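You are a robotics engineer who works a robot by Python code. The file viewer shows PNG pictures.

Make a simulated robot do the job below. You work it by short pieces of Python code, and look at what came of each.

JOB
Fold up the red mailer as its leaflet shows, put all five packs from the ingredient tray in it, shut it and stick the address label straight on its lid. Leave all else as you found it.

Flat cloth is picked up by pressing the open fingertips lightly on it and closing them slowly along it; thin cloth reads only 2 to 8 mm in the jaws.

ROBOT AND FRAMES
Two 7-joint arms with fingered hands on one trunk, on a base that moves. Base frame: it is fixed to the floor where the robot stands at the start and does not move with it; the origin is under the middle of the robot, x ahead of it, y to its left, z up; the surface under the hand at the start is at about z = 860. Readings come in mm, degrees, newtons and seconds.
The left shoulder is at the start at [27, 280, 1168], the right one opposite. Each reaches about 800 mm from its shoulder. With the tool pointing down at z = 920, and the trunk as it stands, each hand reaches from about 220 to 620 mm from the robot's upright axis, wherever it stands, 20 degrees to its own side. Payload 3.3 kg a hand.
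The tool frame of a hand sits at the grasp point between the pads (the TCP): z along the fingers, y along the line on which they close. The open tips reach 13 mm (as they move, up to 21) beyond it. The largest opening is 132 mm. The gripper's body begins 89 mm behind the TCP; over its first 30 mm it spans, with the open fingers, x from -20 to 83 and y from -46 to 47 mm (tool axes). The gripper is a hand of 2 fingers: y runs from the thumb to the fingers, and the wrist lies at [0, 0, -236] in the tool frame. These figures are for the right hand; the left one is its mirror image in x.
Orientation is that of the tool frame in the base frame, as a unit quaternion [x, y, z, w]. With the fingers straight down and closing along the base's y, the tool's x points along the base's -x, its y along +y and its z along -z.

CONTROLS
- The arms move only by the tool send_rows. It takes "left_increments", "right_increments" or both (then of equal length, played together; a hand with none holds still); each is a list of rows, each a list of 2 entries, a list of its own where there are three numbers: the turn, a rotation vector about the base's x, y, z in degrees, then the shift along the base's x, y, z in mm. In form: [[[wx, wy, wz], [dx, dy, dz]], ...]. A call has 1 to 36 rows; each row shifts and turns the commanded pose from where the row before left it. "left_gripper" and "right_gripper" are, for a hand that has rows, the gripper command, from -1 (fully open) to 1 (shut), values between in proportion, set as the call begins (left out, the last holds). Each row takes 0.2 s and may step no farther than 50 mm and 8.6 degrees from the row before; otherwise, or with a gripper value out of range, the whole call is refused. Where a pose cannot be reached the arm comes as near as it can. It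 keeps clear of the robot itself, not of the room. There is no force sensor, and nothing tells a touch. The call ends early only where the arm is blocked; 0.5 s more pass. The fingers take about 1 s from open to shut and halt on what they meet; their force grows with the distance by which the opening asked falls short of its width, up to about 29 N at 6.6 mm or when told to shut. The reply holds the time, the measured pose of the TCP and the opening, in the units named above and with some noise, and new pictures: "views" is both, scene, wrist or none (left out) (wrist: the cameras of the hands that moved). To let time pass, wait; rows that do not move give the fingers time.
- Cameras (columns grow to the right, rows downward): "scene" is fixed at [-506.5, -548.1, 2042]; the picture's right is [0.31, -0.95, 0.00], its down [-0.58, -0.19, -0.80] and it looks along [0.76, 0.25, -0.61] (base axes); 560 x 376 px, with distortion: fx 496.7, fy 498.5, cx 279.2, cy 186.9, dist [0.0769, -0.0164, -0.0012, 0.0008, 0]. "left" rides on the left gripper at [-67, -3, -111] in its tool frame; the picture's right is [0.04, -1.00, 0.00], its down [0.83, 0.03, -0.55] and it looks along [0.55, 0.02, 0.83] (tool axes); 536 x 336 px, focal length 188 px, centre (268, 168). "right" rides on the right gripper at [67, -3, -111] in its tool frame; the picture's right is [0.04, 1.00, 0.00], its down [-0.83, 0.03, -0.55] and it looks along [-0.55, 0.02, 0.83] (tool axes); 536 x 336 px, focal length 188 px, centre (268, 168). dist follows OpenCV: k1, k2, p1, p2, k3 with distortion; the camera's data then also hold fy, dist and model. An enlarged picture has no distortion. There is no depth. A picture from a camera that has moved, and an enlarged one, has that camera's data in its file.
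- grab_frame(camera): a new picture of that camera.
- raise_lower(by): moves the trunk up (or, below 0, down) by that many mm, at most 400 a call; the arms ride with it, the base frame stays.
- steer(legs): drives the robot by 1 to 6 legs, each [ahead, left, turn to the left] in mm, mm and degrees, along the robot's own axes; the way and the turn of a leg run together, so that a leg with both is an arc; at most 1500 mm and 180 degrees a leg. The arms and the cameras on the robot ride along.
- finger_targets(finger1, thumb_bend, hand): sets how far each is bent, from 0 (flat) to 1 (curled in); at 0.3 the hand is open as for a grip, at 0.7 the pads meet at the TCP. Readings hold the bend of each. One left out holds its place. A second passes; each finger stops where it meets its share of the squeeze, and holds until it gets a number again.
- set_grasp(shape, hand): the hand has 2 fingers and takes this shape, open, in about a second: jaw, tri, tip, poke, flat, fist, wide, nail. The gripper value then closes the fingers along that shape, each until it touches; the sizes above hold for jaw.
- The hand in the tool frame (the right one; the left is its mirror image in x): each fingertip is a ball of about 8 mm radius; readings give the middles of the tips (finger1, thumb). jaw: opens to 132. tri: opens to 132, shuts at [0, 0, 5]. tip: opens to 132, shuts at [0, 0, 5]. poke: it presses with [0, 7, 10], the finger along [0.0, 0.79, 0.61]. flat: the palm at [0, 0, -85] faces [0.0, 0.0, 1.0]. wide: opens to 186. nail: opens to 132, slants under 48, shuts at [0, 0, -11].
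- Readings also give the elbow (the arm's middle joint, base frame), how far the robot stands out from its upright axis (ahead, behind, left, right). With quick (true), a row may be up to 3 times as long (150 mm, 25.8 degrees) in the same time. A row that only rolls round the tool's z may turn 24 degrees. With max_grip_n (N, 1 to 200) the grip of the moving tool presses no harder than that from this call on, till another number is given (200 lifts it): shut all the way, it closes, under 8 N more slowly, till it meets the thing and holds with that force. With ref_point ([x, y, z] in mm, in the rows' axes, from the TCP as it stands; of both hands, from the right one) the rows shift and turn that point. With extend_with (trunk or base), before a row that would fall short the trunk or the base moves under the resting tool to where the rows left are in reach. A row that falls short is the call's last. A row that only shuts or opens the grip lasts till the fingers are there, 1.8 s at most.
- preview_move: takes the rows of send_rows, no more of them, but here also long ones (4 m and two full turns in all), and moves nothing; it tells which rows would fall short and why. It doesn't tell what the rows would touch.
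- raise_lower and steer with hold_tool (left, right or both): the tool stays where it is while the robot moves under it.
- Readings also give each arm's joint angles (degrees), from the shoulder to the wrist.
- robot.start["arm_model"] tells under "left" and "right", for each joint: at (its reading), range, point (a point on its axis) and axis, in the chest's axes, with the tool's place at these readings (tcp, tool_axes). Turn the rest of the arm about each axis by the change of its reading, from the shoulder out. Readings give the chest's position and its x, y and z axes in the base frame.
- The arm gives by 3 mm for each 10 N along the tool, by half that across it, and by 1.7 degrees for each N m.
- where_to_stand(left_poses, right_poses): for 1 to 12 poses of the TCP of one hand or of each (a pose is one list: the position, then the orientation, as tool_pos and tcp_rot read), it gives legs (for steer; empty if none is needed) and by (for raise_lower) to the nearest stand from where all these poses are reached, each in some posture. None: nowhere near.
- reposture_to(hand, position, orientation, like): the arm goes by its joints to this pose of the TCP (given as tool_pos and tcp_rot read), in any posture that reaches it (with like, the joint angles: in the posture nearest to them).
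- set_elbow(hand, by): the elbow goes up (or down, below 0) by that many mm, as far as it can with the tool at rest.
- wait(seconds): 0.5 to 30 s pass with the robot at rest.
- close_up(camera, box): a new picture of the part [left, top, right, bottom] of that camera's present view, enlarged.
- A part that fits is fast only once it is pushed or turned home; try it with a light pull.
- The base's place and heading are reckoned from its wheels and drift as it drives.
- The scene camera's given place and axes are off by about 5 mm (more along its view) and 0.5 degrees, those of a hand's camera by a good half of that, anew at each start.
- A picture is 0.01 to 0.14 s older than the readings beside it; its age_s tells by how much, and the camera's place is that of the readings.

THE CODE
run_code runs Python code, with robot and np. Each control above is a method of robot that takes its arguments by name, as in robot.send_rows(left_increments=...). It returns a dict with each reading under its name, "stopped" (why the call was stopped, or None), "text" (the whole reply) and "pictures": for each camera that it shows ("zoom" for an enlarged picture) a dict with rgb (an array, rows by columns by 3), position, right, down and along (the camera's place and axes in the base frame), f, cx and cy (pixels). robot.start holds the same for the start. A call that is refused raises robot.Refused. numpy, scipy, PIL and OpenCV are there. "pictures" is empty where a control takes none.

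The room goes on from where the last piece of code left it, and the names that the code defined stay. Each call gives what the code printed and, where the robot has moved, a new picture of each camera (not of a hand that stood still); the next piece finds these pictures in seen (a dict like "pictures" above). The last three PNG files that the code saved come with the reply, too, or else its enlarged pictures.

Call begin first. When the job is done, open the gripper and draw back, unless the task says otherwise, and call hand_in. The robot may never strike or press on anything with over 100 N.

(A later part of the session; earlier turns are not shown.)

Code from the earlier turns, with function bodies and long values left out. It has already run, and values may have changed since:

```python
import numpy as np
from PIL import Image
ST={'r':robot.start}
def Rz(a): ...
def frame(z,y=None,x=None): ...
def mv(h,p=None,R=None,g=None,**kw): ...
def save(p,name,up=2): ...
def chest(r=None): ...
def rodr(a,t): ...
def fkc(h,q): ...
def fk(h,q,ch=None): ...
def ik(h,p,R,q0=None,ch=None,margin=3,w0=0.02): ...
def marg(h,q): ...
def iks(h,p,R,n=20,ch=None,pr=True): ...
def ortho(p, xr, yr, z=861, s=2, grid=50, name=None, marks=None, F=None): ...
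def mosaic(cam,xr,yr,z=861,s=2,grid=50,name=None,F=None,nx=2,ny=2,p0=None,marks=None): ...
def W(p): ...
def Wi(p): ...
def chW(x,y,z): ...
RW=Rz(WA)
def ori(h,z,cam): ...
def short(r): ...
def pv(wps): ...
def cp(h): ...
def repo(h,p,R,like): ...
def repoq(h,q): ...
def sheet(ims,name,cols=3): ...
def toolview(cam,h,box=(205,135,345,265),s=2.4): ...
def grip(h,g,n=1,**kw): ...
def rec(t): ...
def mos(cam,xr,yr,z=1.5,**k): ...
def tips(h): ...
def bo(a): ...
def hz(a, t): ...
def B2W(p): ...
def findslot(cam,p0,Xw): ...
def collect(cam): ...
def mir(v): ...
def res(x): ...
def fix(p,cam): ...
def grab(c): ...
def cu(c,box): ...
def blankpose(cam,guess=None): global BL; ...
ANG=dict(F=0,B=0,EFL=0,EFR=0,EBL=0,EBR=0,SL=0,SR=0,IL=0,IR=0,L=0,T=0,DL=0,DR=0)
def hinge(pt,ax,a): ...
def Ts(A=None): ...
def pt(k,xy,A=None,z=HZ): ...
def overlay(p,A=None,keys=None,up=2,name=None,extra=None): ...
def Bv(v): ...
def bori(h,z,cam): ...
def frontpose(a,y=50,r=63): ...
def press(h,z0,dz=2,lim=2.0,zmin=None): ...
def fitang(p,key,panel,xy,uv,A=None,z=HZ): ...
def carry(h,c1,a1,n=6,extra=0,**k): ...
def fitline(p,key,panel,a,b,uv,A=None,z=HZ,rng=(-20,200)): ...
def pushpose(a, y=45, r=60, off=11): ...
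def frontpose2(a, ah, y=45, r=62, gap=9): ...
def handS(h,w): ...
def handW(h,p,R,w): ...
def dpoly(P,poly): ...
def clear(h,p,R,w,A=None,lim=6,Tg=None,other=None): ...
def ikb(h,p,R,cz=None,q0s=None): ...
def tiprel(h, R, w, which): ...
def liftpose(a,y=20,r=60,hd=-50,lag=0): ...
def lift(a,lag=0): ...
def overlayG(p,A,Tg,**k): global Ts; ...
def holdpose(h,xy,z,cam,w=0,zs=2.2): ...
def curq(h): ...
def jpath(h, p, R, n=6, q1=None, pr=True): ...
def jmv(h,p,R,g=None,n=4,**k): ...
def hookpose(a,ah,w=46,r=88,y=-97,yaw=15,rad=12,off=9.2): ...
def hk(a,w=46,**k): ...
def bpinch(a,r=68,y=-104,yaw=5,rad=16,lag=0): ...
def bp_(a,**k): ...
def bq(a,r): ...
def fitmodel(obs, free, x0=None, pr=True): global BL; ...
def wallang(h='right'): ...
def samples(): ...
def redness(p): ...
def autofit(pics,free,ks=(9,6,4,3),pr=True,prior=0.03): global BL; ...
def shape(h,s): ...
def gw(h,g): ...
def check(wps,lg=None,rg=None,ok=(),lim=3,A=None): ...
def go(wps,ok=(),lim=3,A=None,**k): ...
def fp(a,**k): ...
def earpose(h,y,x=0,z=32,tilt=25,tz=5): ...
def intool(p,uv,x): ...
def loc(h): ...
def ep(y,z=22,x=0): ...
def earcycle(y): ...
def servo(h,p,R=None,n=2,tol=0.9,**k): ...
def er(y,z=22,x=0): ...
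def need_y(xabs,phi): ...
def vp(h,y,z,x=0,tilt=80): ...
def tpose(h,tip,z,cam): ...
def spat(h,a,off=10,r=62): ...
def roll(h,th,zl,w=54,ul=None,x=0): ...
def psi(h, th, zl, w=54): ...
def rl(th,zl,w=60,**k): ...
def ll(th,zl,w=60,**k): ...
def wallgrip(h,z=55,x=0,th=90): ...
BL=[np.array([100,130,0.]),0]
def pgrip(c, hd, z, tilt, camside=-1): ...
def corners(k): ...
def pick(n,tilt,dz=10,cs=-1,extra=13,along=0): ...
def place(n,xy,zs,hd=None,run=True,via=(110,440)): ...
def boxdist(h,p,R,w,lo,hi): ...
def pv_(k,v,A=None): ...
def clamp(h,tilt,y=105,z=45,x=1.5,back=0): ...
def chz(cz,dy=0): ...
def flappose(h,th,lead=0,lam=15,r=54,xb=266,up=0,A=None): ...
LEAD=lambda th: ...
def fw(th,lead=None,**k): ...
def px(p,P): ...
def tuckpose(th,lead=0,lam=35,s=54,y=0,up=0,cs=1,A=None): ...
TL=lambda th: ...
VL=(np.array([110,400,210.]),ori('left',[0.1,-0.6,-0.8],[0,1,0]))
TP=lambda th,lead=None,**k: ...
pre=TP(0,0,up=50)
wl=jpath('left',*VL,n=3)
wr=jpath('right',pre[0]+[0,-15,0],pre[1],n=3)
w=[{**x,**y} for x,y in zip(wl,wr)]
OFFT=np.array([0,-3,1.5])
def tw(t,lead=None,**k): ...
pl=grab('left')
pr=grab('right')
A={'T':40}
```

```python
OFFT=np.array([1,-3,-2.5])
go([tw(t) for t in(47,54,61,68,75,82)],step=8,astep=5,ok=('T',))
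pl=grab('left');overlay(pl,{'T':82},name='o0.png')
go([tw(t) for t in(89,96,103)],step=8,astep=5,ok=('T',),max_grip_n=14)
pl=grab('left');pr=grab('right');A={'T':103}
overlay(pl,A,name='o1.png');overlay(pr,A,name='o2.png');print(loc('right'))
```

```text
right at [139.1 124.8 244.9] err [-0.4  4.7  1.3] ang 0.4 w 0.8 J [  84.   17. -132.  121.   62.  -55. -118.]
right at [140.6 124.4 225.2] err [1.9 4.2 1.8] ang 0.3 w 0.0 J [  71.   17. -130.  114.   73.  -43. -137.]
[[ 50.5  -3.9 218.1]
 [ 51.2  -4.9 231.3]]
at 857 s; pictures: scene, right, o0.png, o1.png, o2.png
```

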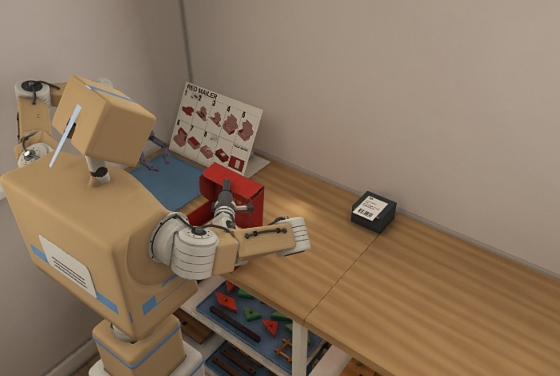

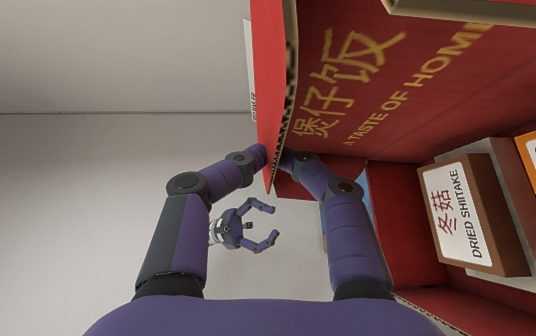

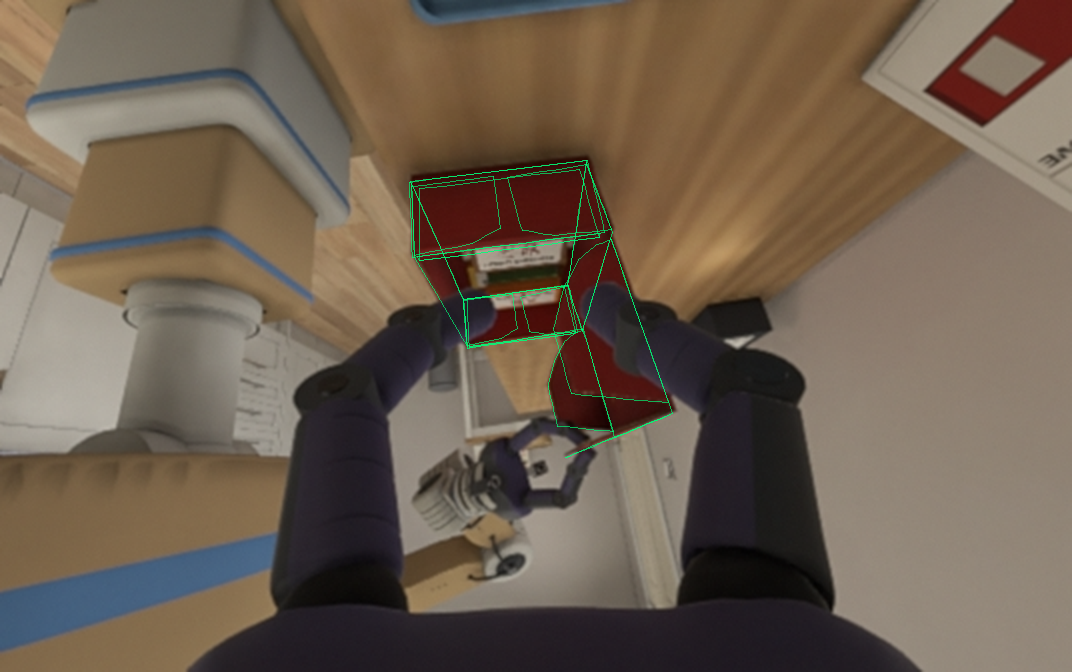

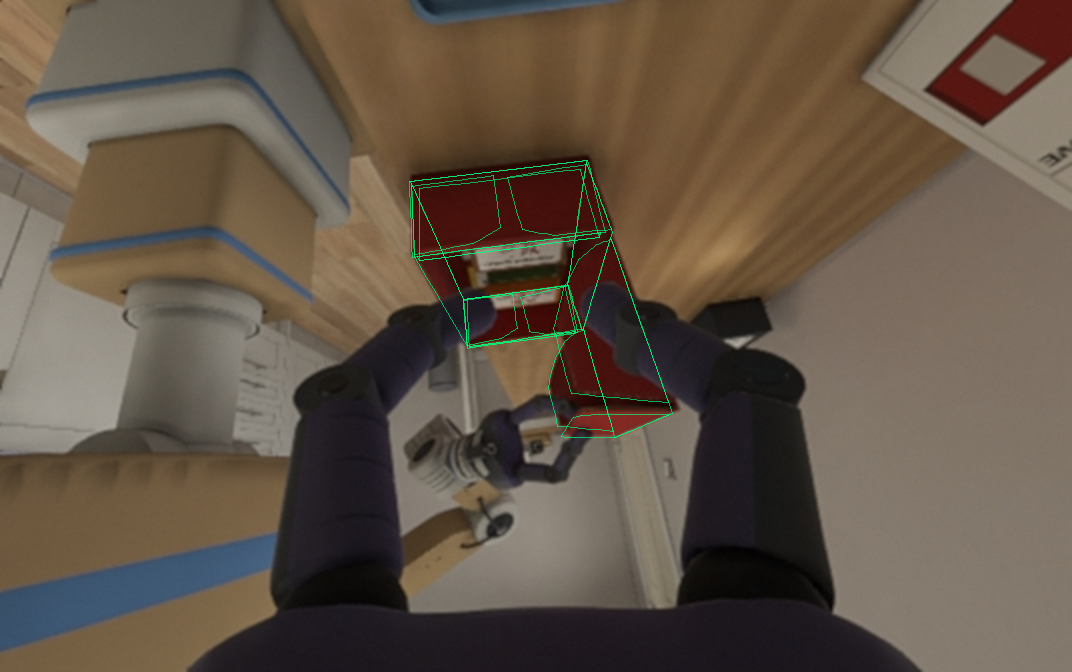

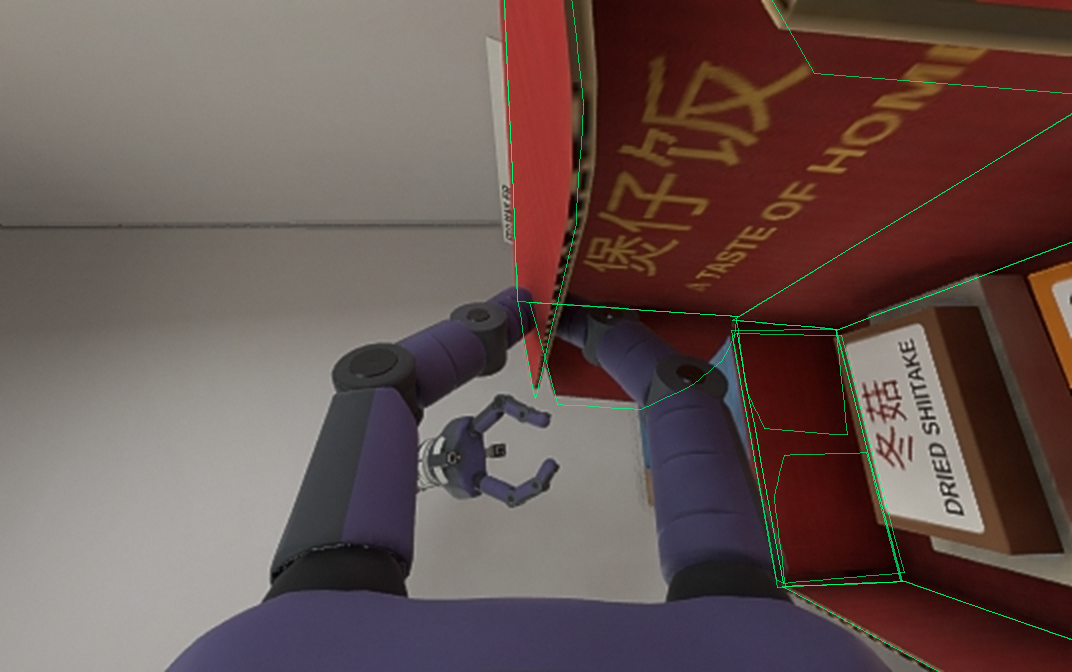

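```python
OFFT=np.array([0,-3,0.])
go([tw(96),tw(88),tw(80,-2),tw(71,0)],step=8,astep=5,ok=('T',))
grip('right',1-2*34/132,n=4)
ANG['T']=65
p,R=TP(68,0,up=55)
go([{'right':(p,R)}],step=12,ok=('T',))
pl=grab('left');pr=grab('right')
old=(BL[0].copy(),BL[1],dict(ANG))
autofit([pl,pr],['L','T']);print(BL)
overlay(pl,name='o1.png');overlay(pr,name='o2.png')
```

```text
right at [142.2 124.7 256.8] err [0.1 4.7 0.1] ang 0.2 w 0.0 J [  91.   26. -113.  126.    6.  -57.  -70.]
right at [107.   91.3 278.4] err [ 2.1  2.6 -0.2] ang 0.3 w 34.0 J [  99.   31. -111.  137.  -11.  -60.  -50.]
L=-1.3(0.5) T=81.9(5.3) n [187, 95] med 1.67
[array([ 93.5, 132.6,   0. ]), -1.6]
at 862 s; pictures: scene, right, o1.png, o2.png
```

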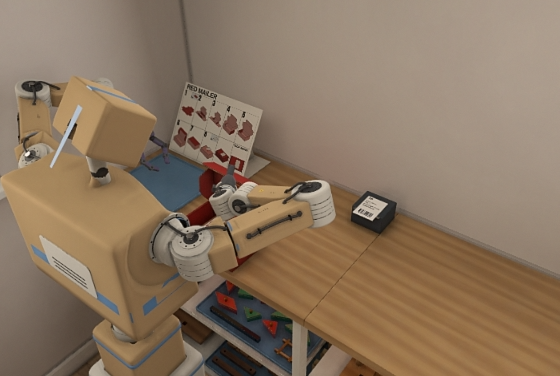

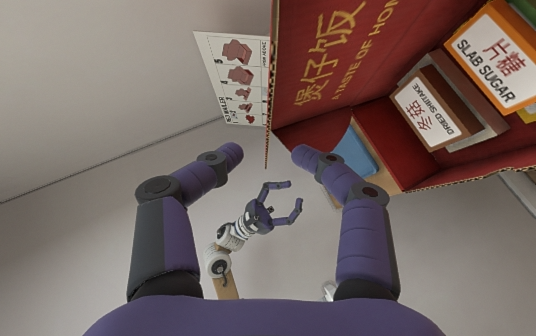

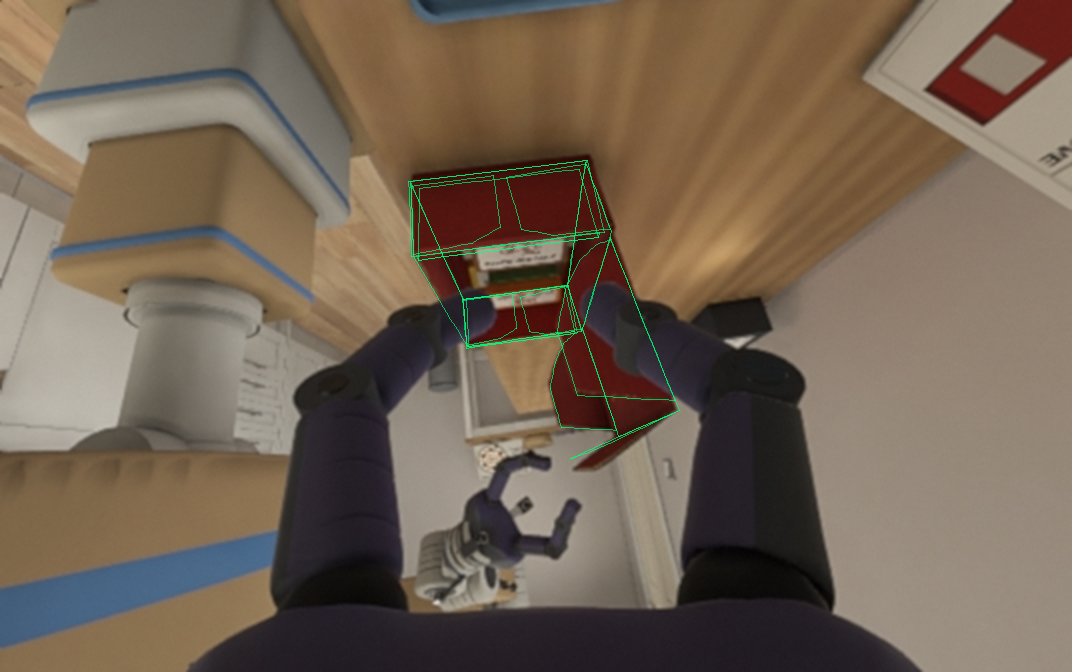

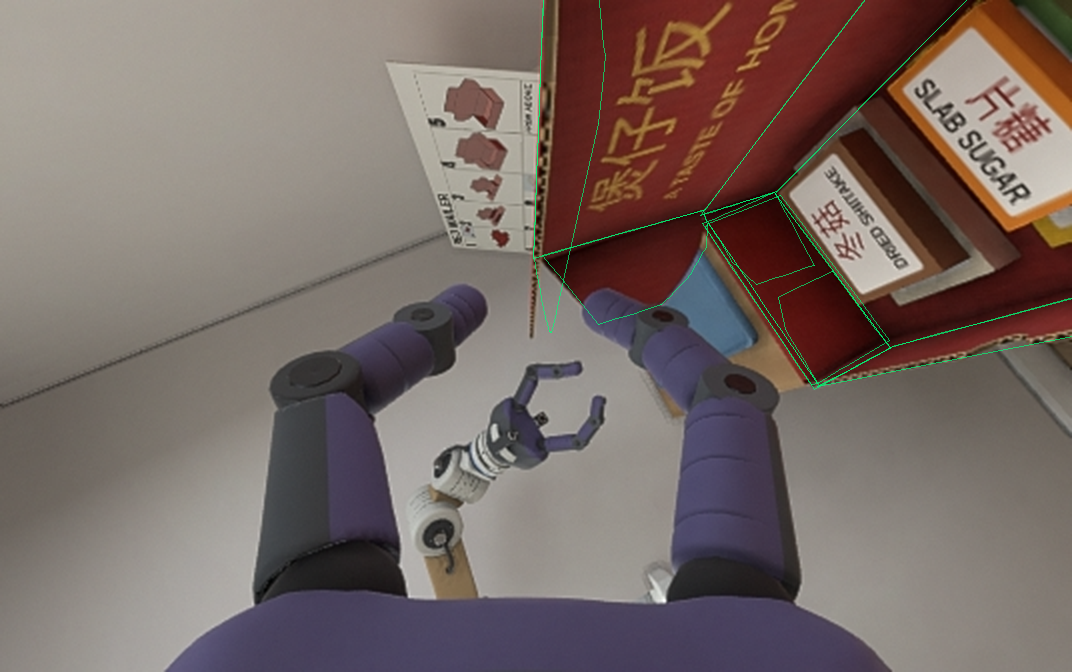

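```python
BL[0]=np.array([95.2,132.6,0]);ANG.update(L=-0.5,T=69.5,B=84)
def lidA(phi,th): return {'L':180-phi-ANG['B'],'T':th}
WO=55.;OFN=10.8
def wedge(phi,th,s=48,pmax=85,lam=18,y=0,gap=0,cs=-1,w=None):
    w=WO if w is None else w
    A=lidA(phi,th);nT=pv_('T',[0,0,-1],A);nL=pv_('L',[0,0,-1],A);a=pt('T',(313+s,y),A)+(OFN+gap)*nT;D=w+16.5;c0=pt('L',(313,y),A)
    ps=np.arange(30,pmax+.01,.25);best=ps[0]
    for q in ps:
        u=Bv([np.sin(np.radians(q)),0,np.cos(np.radians(q))])
        if (a+D*u-c0)@nL>=OFN+gap: best=q
    q=np.radians(best);u=Bv([np.sin(q),0,np.cos(q)]);d0=Bv([np.cos(q),0,-np.sin(q)]);l=np.radians(lam);d=d0*np.cos(l)+Bv([0,1,0])*np.sin(l)
    return a+D/2*u-5*d,ori('right',d,Bv([0,cs,0])),best,A
PLAN=[(96.5,69.5,85),(82,72,85),(70,78,80),(60,82,75),(52,85,72),(44,95,72),(37,104,72),(32,108,72),(26,108,72),(20,106,72)]
q=np.array(ST['r']['right_joint angles'])
for phi,th,pm in PLAN:
    p,R,b,A=wedge(phi,th,pmax=pm);q,e=ik('right',W(p),R,q,chz(370),margin=8,w0=0.01)
    tip=Rz(-BL[1]).apply(pt('T',(384,0),A)-BL[0])
    print(phi,th,b,p,'tuck tip',tip[[0,2]],np.round(q),'e%.1f'%e,clear('right',p,R,WO,A,lim=4))
def stoppose(up=0,back=0,y=15,lean=18,fw_=4,z=48):
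    d=Bv([np.tan(np.radians(fw_)),-np.tan(np.radians(lean)),-1]);d/=np.linalg.norm(d)
    return B2W([89.4+10+back+(78-z)*np.tan(np.radians(fw_)),y,z])-up*d,ori('left',d,Bv([1,0,0]))
for cz in(423,370):
    p,R=stoppose();q,e=ik('left',W(p),R,np.array([110,15,-130,60,-55,45,-70.]),chz(cz),margin=8,w0=0.01);print(cz,p,np.round(q),e)
print(clear('left',p,R,120,lidA(52,85),lim=15,other=('right',*wedge(52,85,pmax=72)[:2],WO)))
```

```text
96.5 69.5 85.0 [198.2 128.2 272. ] tuck tip [ 42.4 265. ] [ 127.  -15. -139.   48.  -28.   63.    7.] e0.2 {'T:f3': 3.2, 'T:ftip': 1.7}
82 72 85.0 [151.4 129.5 259.1] tuck tip [ -3.5 244.6] [ 131.   -7. -126.   68.  -39.   49.    6.] e0.1 {'T:ftip': 1.7}
70 78 80.0 [115.4 130.5 239.3] tuck tip [-35.4 214.5] [ 134.   -2. -120.   87.  -38.   32.   13.] e0.0 {'T:ftip': 1.6}
60 82 75.0 [ 90.3 131.2 218.8] tuck tip [-55.5 186.3] [ 135.   -1. -118.  100.  -38.   19.   20.] e0.0 {'T:ftip': 1.6}
52 85 72.0 [ 73.9 131.6 199.3] tuck tip [-67.2 162.1] [ 135.   -2. -118.  107.  -38.   10.   24.] e0.0 {'T:ftip': 1.5}
44 95 72.0 [ 65.3 131.9 171.4] tuck tip [-68.4 131.1] [ 132.   -4. -119.  110.  -38.    5.   25.] e0.0 {'T:ftip': 1.5}
37 104 69.75 [ 62.3 132.  148.7] tuck tip [-63.8 106.5] [ 130.   -6. -121.  112.  -38.   -2.   27.] e0.0 {'L:ttip': 1.5, 'T:ftip': 1.4}
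32 108 65.25 [ 59.8 132.  136. ] tuck tip [-60.9  91.8] [ 129.   -9. -121.  115.  -39.  -10.   30.] e0.0 {'L:ttip': 1.4, 'T:ftip': 1.4}
26 108 59.25 [ 54.4 132.2 122.8] tuck tip [-61.5  76.1] [ 129.  -14. -122.  119.  -42.  -20.   37.] e0.0 {'L:ttip': 1.4, 'T:ftip': 1.4}
20 106 53.0 [ 48.7 132.4 109.6] tuck tip [-63.   60.6] [ 115.  -15. -114.  121.  -64.  -33.   41.] e0.0 {'F:f3': -1.7, 'F:ftip': 1.3, 'L:ttip': 1.4, 'T:ftip': 1.4}
423 [197.1 144.8  48. ] [  95.   -5. -138.   54.  -29.   32. -102.] 0.0013219366701011901
370 [197.1 144.8  48. ] [ 103.   -3. -134.   60.  -33.   33. -100.] 0.0008710627102554684
{'B:f1': -0.8, 'B:f2': 0.9, 'B:f3': 7.1, 'B:ftip': 10.3, 'B:t2': 5.3, 'B:t3': 3.2, 'B:ttip': 5.9, 'L:f1': -0.8, 'L:f2': 2.1, 'L:t2': 5.3, 'L:t3': 3.2, 'L:ttip': 10.4, 'table:ftip': 14.2}
at 862 s; pictures: none, as the robot has not moved
```

```python
def ww(phi,th,pm=72,**k):
    p,R,b,A=wedge(phi,th,pmax=pm,**{**dict(s=44,y=-4,lam=20),**k});return {'right':(p+OFFW,R),'A':A}
OFFW=np.array([0,-3,0.])
w0=ww(96.5,69.5,82);p0,R0=w0['right']
w=[{'right':(cp('right')+[-10,-5,45],None)}]
go(w,lim=6,rg=1-2*WO/132)
w=jpath('right',p0+[-5,-10,35],R0,n=3);print(check(w,lim=8))
S1=[w0,ww(89,70.5,82),ww(82,72,82),ww(76,75,80),ww(70,78,78),ww(62,81,75),ww(55,84,72)]
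pv(w+[{'right':x['right']} for x in S1])
go(w,lim=6)
go([{'right':(p0+[0,0,6],R0)}],step=10,ok=('T',))
print(loc('right'))
pl=grab('left');pr=grab('right');overlay(pl,name='o1.png');overlay(pr,name='o2.png')
```

```text
right at [ 95.3  87.8 323.9] err [0.4 4.1 0.3] ang 0.3 w 54.3 J [ 119.   26. -114.  142.  -29.  -56.  -19.]
jpath right [ 125.   -6. -125.   59.  -44.   47.   -6.] e 0.0
{}
PV: every row is in reach
right at [196.5 115.6 305.8] err [ 0.4  4.7 -1.2] ang 0.4 w 54.6 J [ 124.   -6. -119.   58.  -52.   44.  -10.]
right at [200.8 124.5 277.2] err [-0.3  3.6 -0.8] ang 0.3 w 54.6 J [ 120.   -8. -120.   56.  -50.   41.  -10.]
[[ 71.9  -3.  267.4]
 [141.4  -3.9 279.2]]
at 867 s; pictures: scene, right, o1.png, o2.png
```

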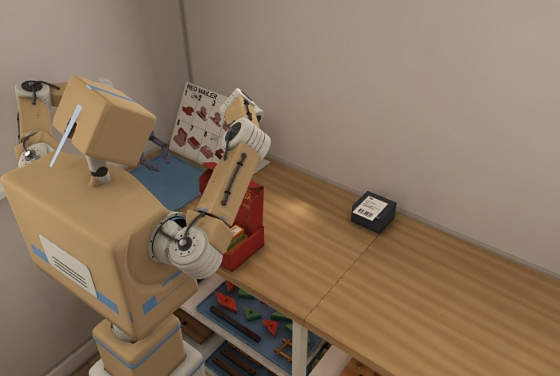

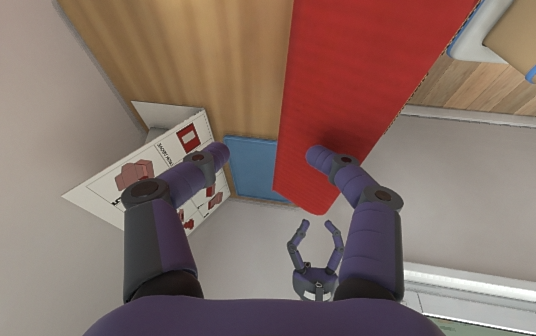

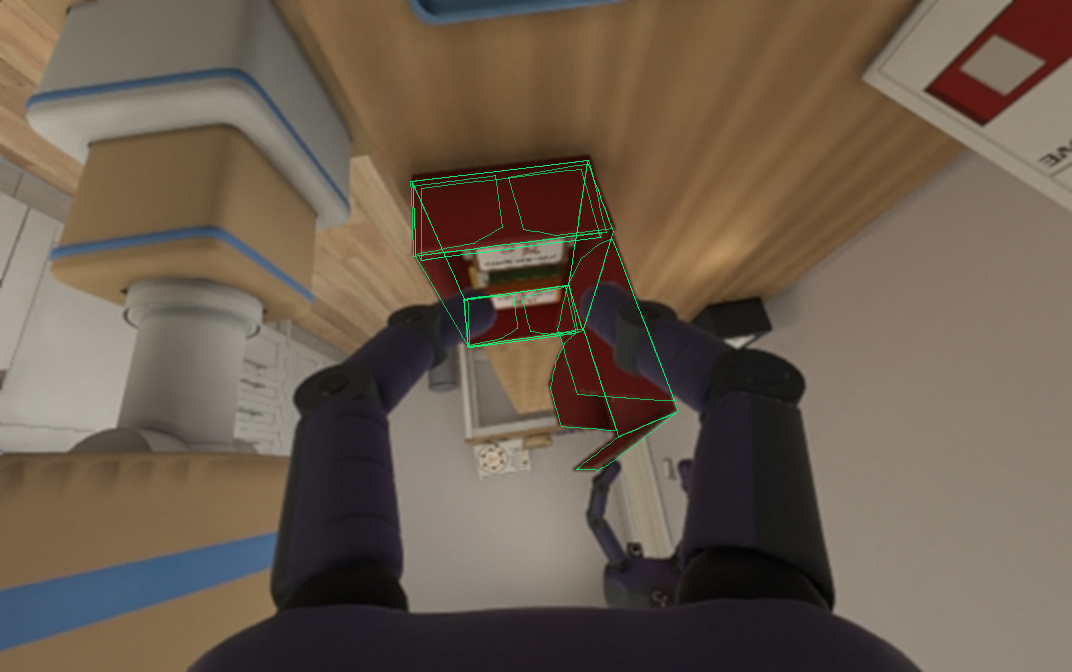

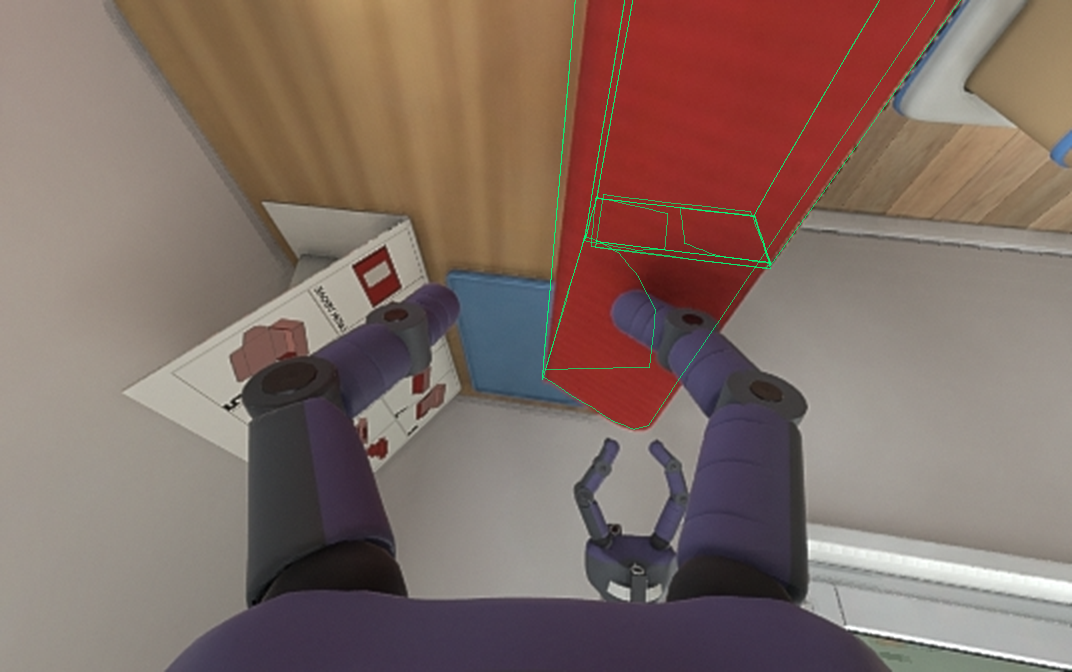

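```python
grip('left',-1,n=4)
go(S1[:5],step=7,astep=4,ok=('T',))
pl=grab('left');overlay(pl,S1[4]['A'],name='o0.png')
go(S1[5:],step=7,astep=4,ok=('T',))
pl=grab('left');pr=grab('right');overlay(pl,S1[-1]['A'],name='o1.png');overlay(pr,S1[-1]['A'],name='o2.png');print(loc('right'))
```

```text
right at [118.4 125.5 240.3] err [-0.5  2.3 -0.7] ang 0.2 w 54.7 J [ 120.    3. -110.   93.  -50.   15.    7.]
right at [ 81.4 128.3 211.3] err [-1.4  4.   2. ] ang 0.2 w 55.2 J [ 119.    3. -109.  108.  -51.   -2.   16.]
[[-45.8  -2.1 196.3]
 [ 21.   -3.4 219.5]]
at 874 s; pictures: scene, right, left, o0.png, o1.png, o2.png
```

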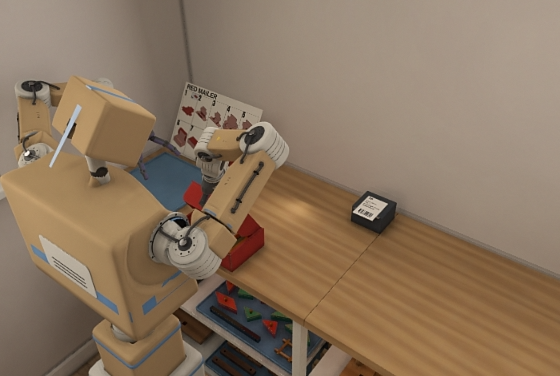

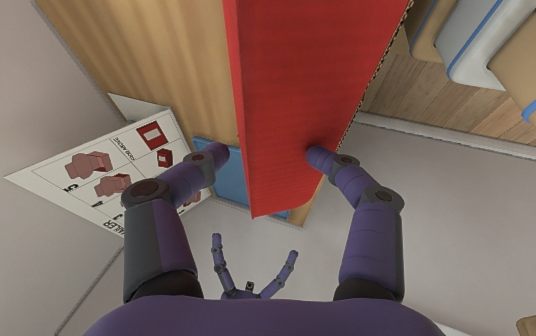

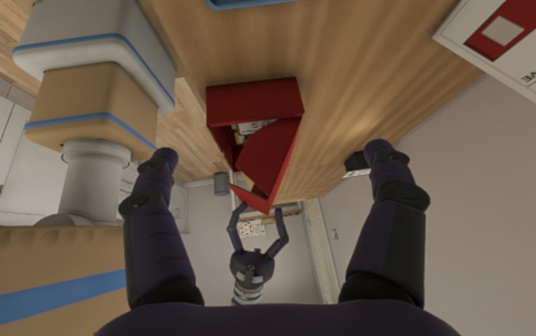

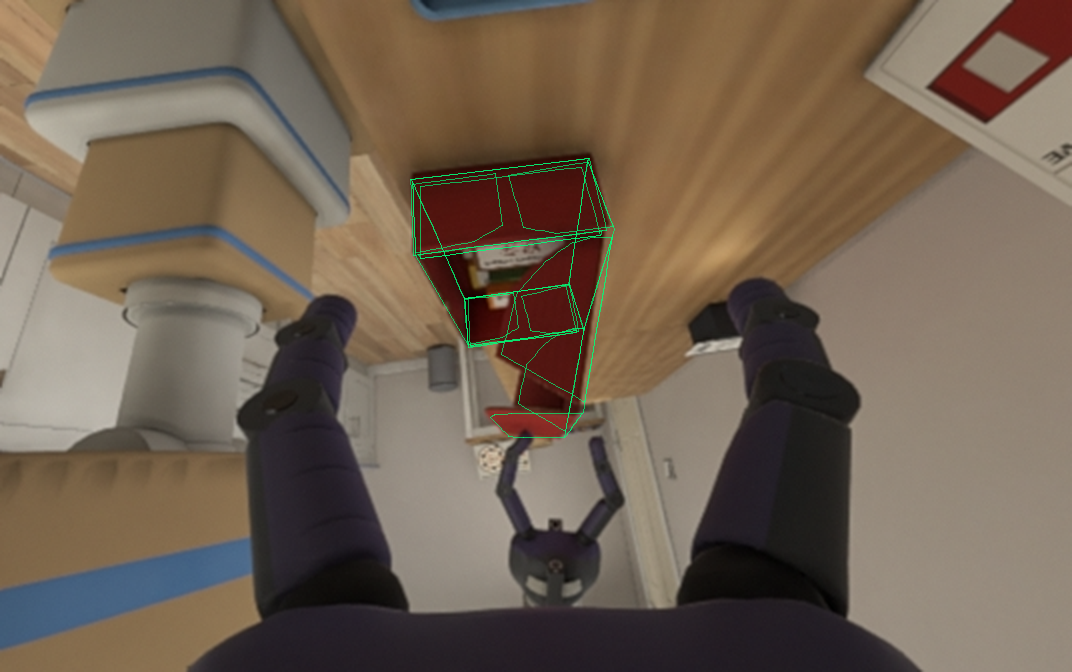

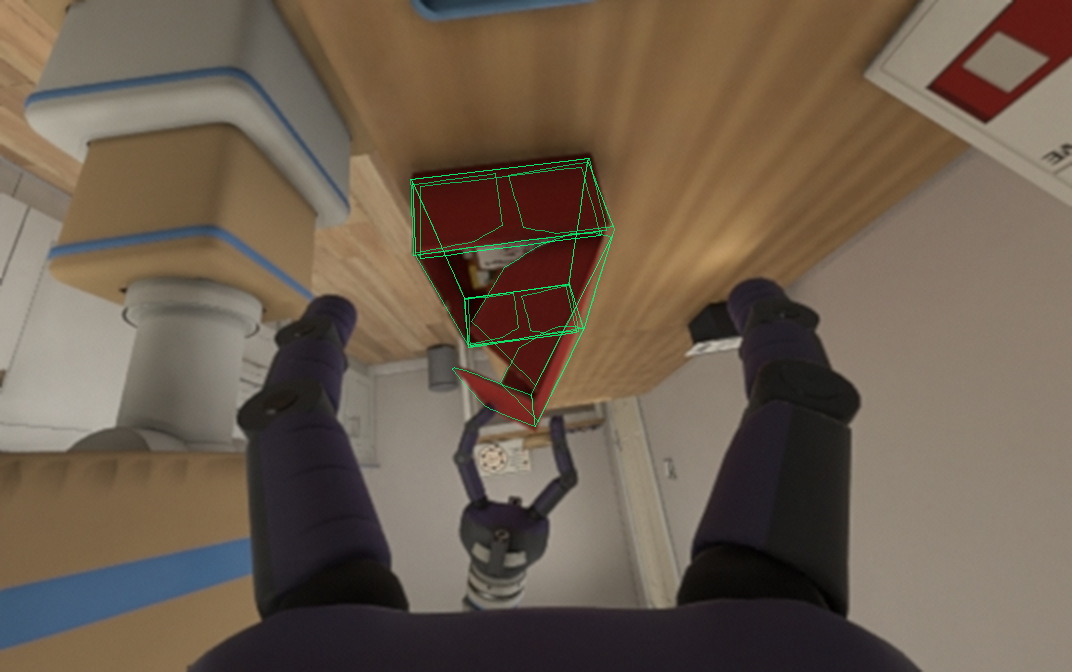

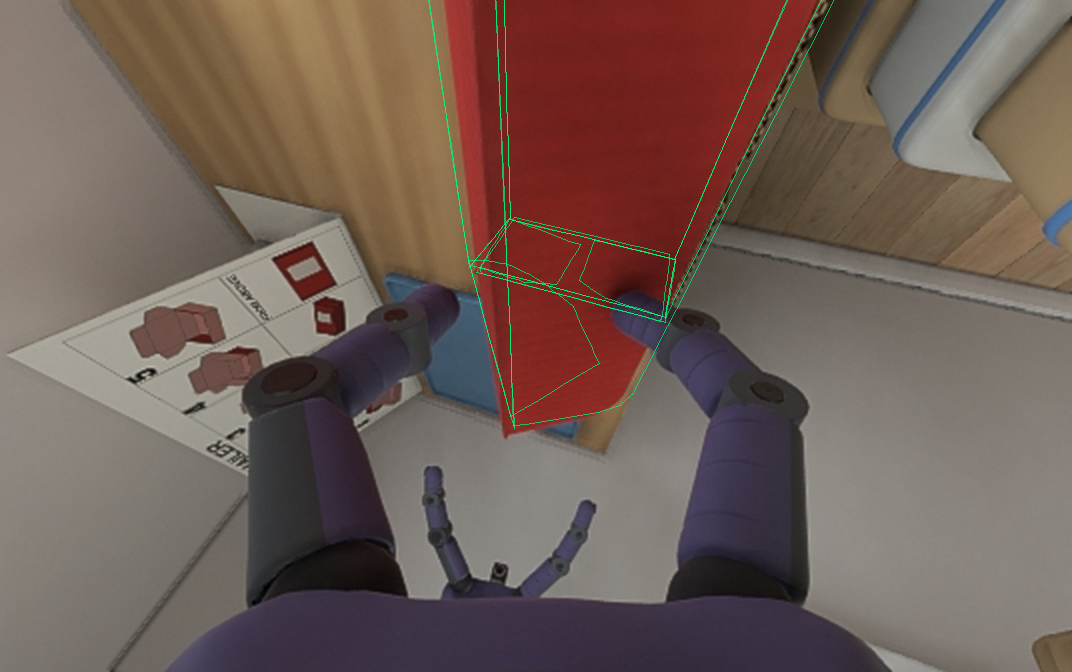

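```python
ANG.update(lidA(56,84))
old=(BL[0].copy(),BL[1],dict(ANG))
autofit([pl],['x','B','L','T'],ks=(6,4,3));print(BL)
Image.fromarray(cu('left',[190,60,330,230])['rgb']).save('z.png')
p,R=stoppose(back=14,up=90);w=jpath('left',p+[10,40,0],R,n=3)+[{'left':(p,R)},{'left':stoppose(back=14)}]
print(check(w,lim=10));pv(w)
```

```text
x=96.6(0.3) B=95.7(1.0) L=22.9(1.8) T=113.4(6.9) n [135] med 0.52
[array([ 96.6, 132.6,   0. ]), -1.6]
jpath left [ 101.    6. -120.   55.  -53.   33. -122.] e 0.0
{}
PV: every row is in reach
at 874 s; pictures: scene, z.png
```

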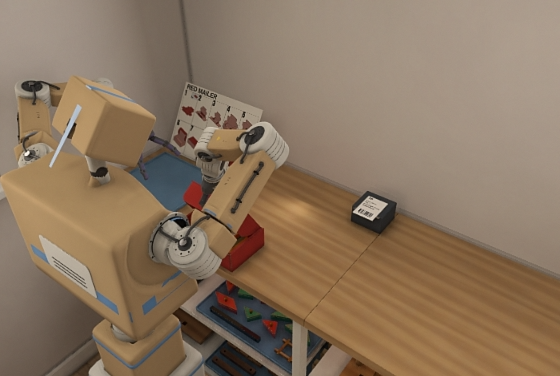

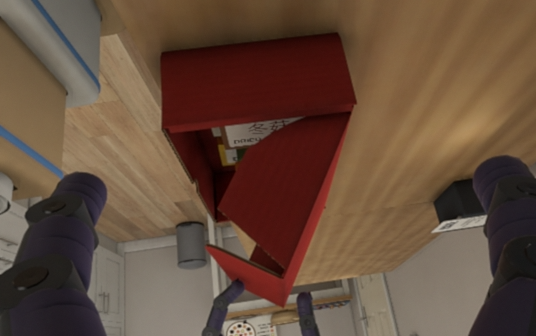

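```python
BL[0]=old[0].copy();BL[1]=old[1];ANG.update(old[2])
z=cu('left',[190,60,330,230])
def onY(p,u,v,y):
    o=Wi(np.array(p['position']));d=RW.inv().apply(np.array(p['along'])+np.array(p['right'])*(u-p['cx'])/p['f']+np.array(p['down'])*(v-p['cy'])/p['f'])
    o=Rz(-BL[1]).apply(o-BL[0]);d=Rz(-BL[1]).apply(d);return o+d*(y-o[1])/d[1]
print(z['rgb'].shape)
for n,u,v,y in(('sw back top',355,103,125),('sw back bot',338,33,125),('sw front top',163,131,125),('sw front bot',161,53,125),('hinge',350,112,114),('lid crease',284,277,114),('flap corner',218,207,115),('tuck tipish',207,245,100)): print(n,onY(z,u,v,y))
z2=cu('left',[270,90,330,130]);z3=cu('left',[190,110,270,200])
sheet([z2,z3],'a.png',2)
```

```text
(336, 536, 3)
sw back top [ 83.3 125.   74.8]
sw back bot [ 83.6 125.   -2.5]
sw front top [-80.2 125.   77.9]
sw front bot [-79.2 125.   -4.3]
hinge [ 80.5 114.   75.8]
lid crease [  2.4 114.  211.1]
flap corner [-41.9 115.  148.2]
tuck tipish [-55.7 100.  173.8]
at 874 s; pictures: a.png
```

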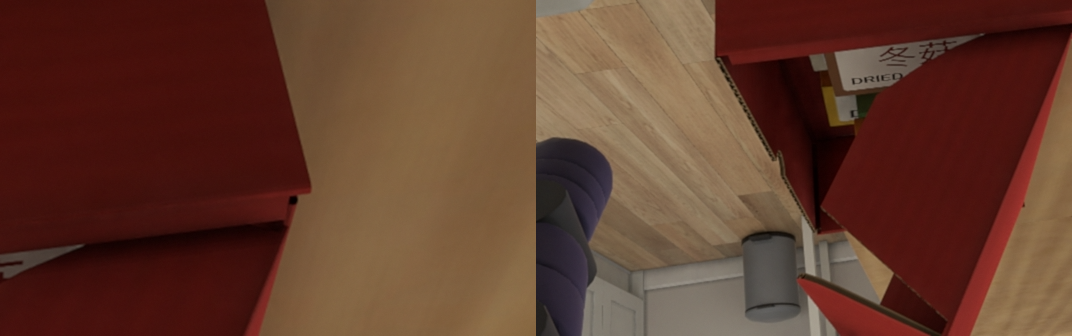

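```python
BL[0]=np.array([96.9,132.6,0]);ANG.update(B=90);ANG.update(lidA(60,92))
def stoppose(up=0,back=0,y=12,lean=18,fw_=3,z=48):
    d=Bv([np.tan(np.radians(fw_)),-np.tan(np.radians(lean)),-1]);d/=np.linalg.norm(d)
    return B2W([81.2+10+back+(78-z)*np.tan(np.radians(fw_)),y,z])-up*d,ori('left',d,Bv([1,0,0]))
p,R=stoppose(back=14,up=90);w=jpath('left',p+[10,40,0],R,n=3)+[{'left':(p,R)},{'left':stoppose(back=14)}]
go(w,lim=6,lg=1-2*120/132)
servo('left',*stoppose(back=6),n=1,lim=0)
print(loc('left'))
pl=grab('left');overlay(pl,name='o1.png')
for phi,th in((60,92),(50,95),(42,102),(35,107),(30,109),(26,109),(23,108),(21,107)):
    x=ww(phi,th,s=50);p,R=x['right'];tip=Rz(-BL[1]).apply(pt('T',(384,0),x['A'])-BL[0])
    print(phi,th,p,tip[[0,2]],clear('right',p,R,WO,x['A'],lim=6,other=('left',*stoppose(),120)))
print(cp('right'))
```

```text
jpath left [ 101.    6. -120.   56.  -54.   33. -122.] e 0.0
left at [200.2 145.2  49.6] err [-3.7  3.6  1.6] ang 0.3 w 118.4 J [  92.   -5. -130.   49.  -38.   32. -110.]
left at [192.6 145.7  48.7] err [-3.3  3.8  0.7] ang 0.3 w 118.4 J [  92.   -3. -126.   52.  -41.   28. -112.]
left at [196.2 141.8  47.4] err [-2.4  3.1 -0. ] ang 0.3 w 118.4 J [  91.   -4. -127.   50.  -41.   29. -112.]
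left servo at [196.2 141.8  47.4] cmd [198.6 138.8  47.4]
[[ 99.4  73.9  21.8]
 [ 99.5 -53.8  63.7]]
60 92 [ 83.4 124.3 211.5] [-58.  175.7] {'T:ftip': 1.5}
50 95 [ 66.4 124.7 185.6] [-70.2 147.6] {'T:ftip': 1.4}
42 102 [ 59.3 124.9 160.5] [-71.1 121.3] {'L:ttip': 1.6, 'T:ftip': 1.4}
35 107 [ 54.1 125.1 143. ] [-69.3 100.4] {'L:ttip': 1.6, 'T:ftip': 1.3}
30 109 [ 50.8 125.2 131.1] [-68.2  86.8] {'L:ttip': 1.4, 'T:ftip': 1.3}
26 109 [ 47.4 125.3 122.2] [-68.4  76.4] {'L:ttip': 1.4, 'T:ftip': 1.3}
23 108 [ 44.3 125.4 115.7] [-69.3  68.7] {'F:ftip': 4.0, 'L:ttip': 1.5, 'T:ftip': 1.3}
21 107 [ 42.2 125.4 111.5] [-70.1  63.6] {'F:f3': 2.1, 'F:ftip': -1.4, 'L:ttip': 1.6, 'T:ftip': 1.3}
[ 82.8 124.2 209.3]
at 881 s; pictures: scene, left, o1.png
```

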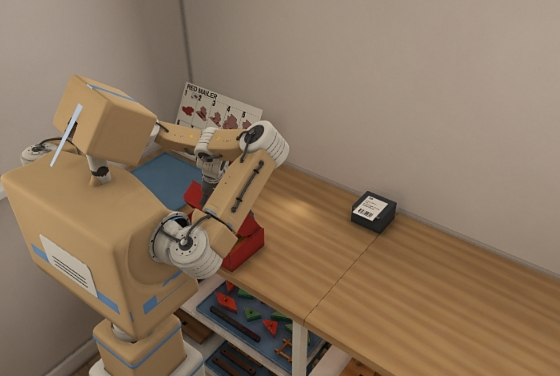

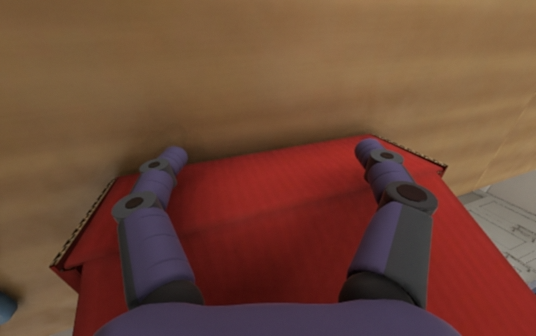

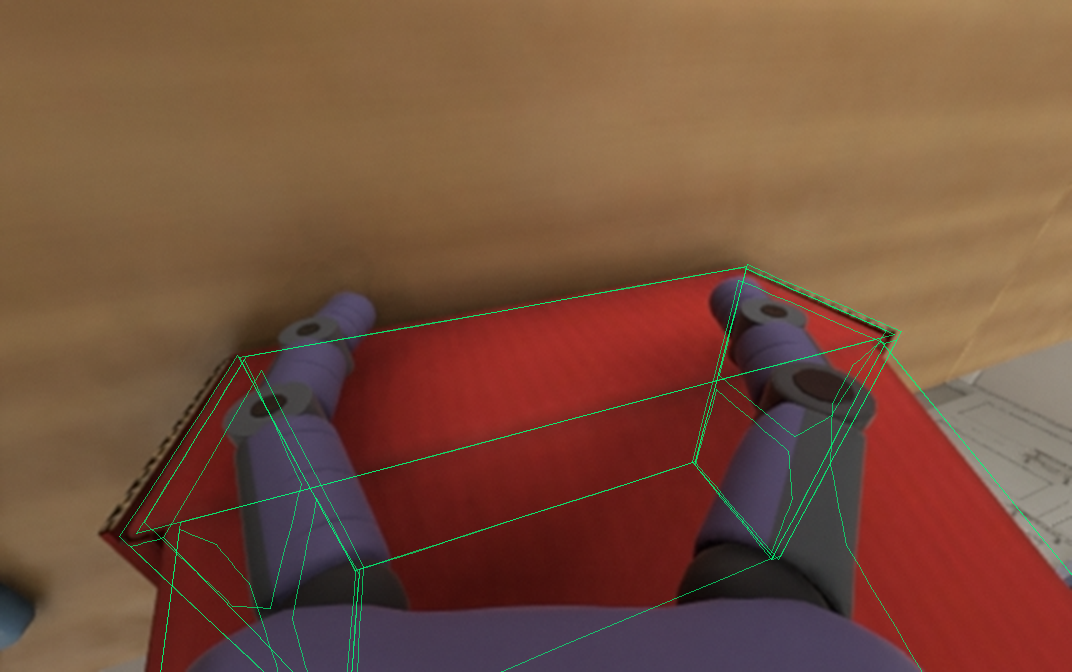

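```python
mv('left',cp('left')+Bv([-6,0,0]),step=3,ok=('B','L'));print(loc('left'))
OFFW=np.array([1,-1.5,-1.])
go([ww(a,b,s=50) for a,b in((55,93),(50,95),(46,98),(42,102),(38,105),(35,107),(31,109))],step=6,astep=4,ok=('T','L'))
print(loc('right'),loc('left'))
A=lidA(31,109);pr=grab('right');pl=grab('left');overlay(pr,A,name='o1.png');overlay(pl,A,name='o2.png')
Image.fromarray(cu('scene',[170,170,290,280])['rgb']).save('z.png')
```

```text
left at [190.  143.3  48.4] err [-2.7  4.4  1. ] ang 0.3 w 118.4 J [  92.   -3. -126.   53.  -41.   27. -112.]
[[ 93.1  75.2  22.8]
 [ 93.2 -52.5  64.7]]
right at [ 52.6 128.3 133. ] err [-0.   1.7  0.7] ang 0.2 w 55.3 J [ 111.   -8. -118.  118.  -52.  -30.   28.]
[[-72.4  -3.5 112.8]
 [-11.5  -4.2 147.4]] [[ 92.7  75.4  22.9]
 [ 92.8 -52.3  64.8]]
at 886 s; pictures: scene, right, left, o1.png, o2.png, z.png
```

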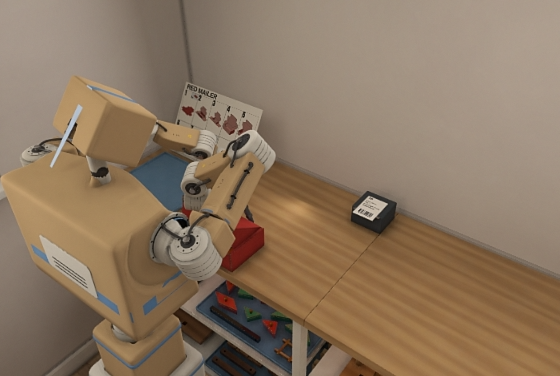

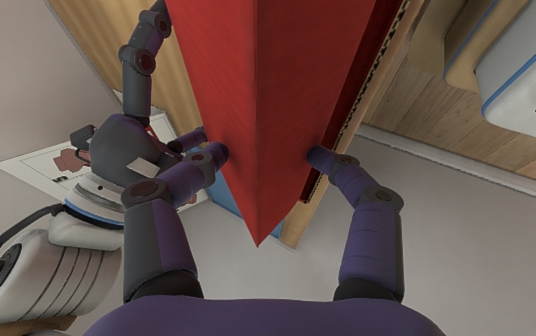

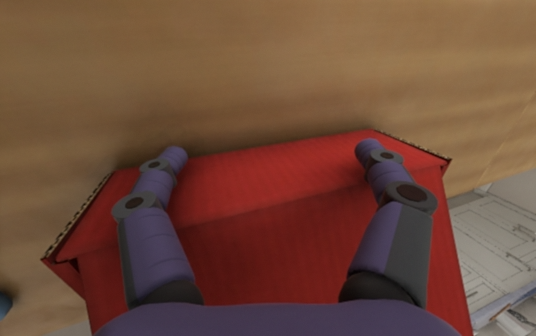

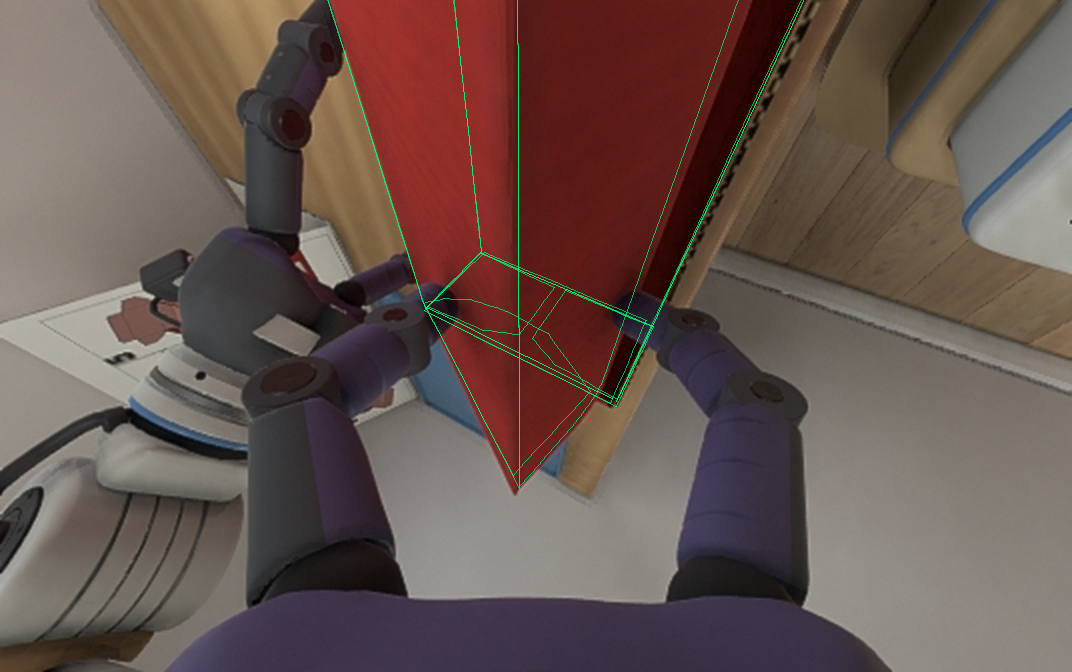

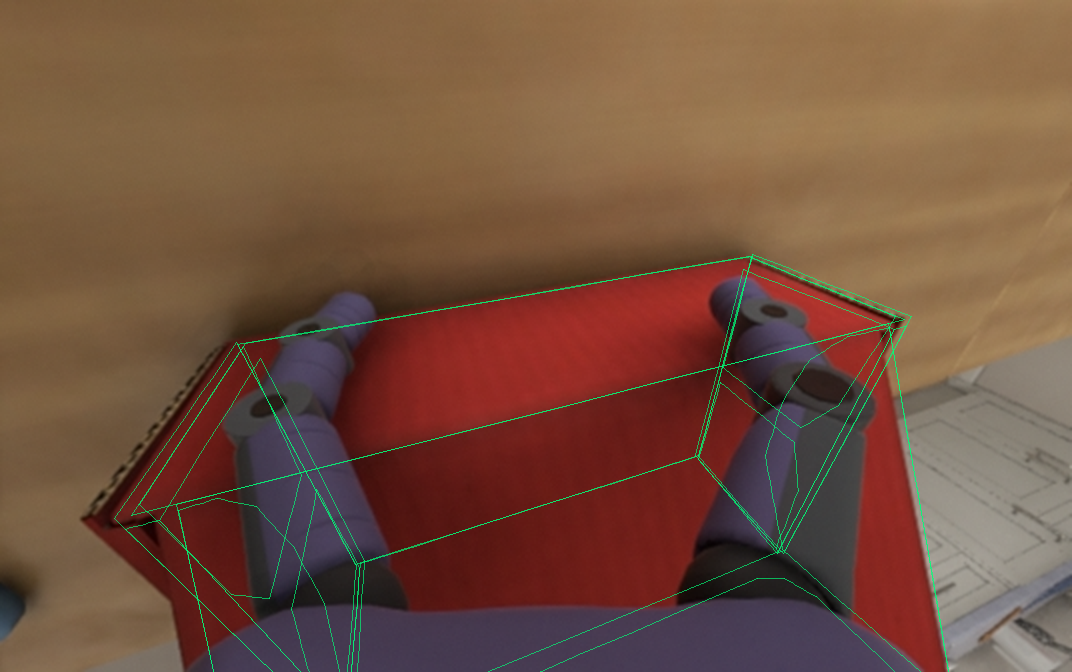

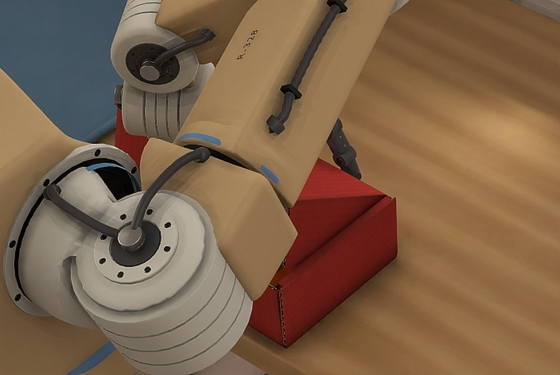

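```python
go([ww(a,b,s=s_) for a,b,s_ in((28,109,49),(25,108.5,48),(23,108,47),(21,107,45.5))],step=4,astep=3,ok=('T','L','F'))
print(loc('right'))
A=lidA(21,107);pr=grab('right');overlay(pr,A,name='o1.png')
Image.fromarray(cu('right',[290,0,430,220])['rgb']).save('z2.png')
print({k:v for k,v in ST['r'].items() if 'bend' in k or 'finger' in k})
```

```text
right at [ 46.5 129.8 112.2] err [0.2 3.  0.2] ang 0.3 w 57.2 J [ 105.  -12. -119.  118.  -58.  -39.   32.]
[[-79.6  -2.3  88.2]
 [-16.   -2.6 128.9]]
{'left_bend': [0.34, 0.34], 'left_fingertips': [[-0.3, 66.8, 5.2], [-0.1, -67.6, 4.9]], 'right_bend': [0.53, 0.53], 'right_fingertips': [[-0.4, 37.6, 4.8], [0.2, -37.9, 4.8]]}
at 887 s; pictures: scene, right, o1.png, z2.png
```

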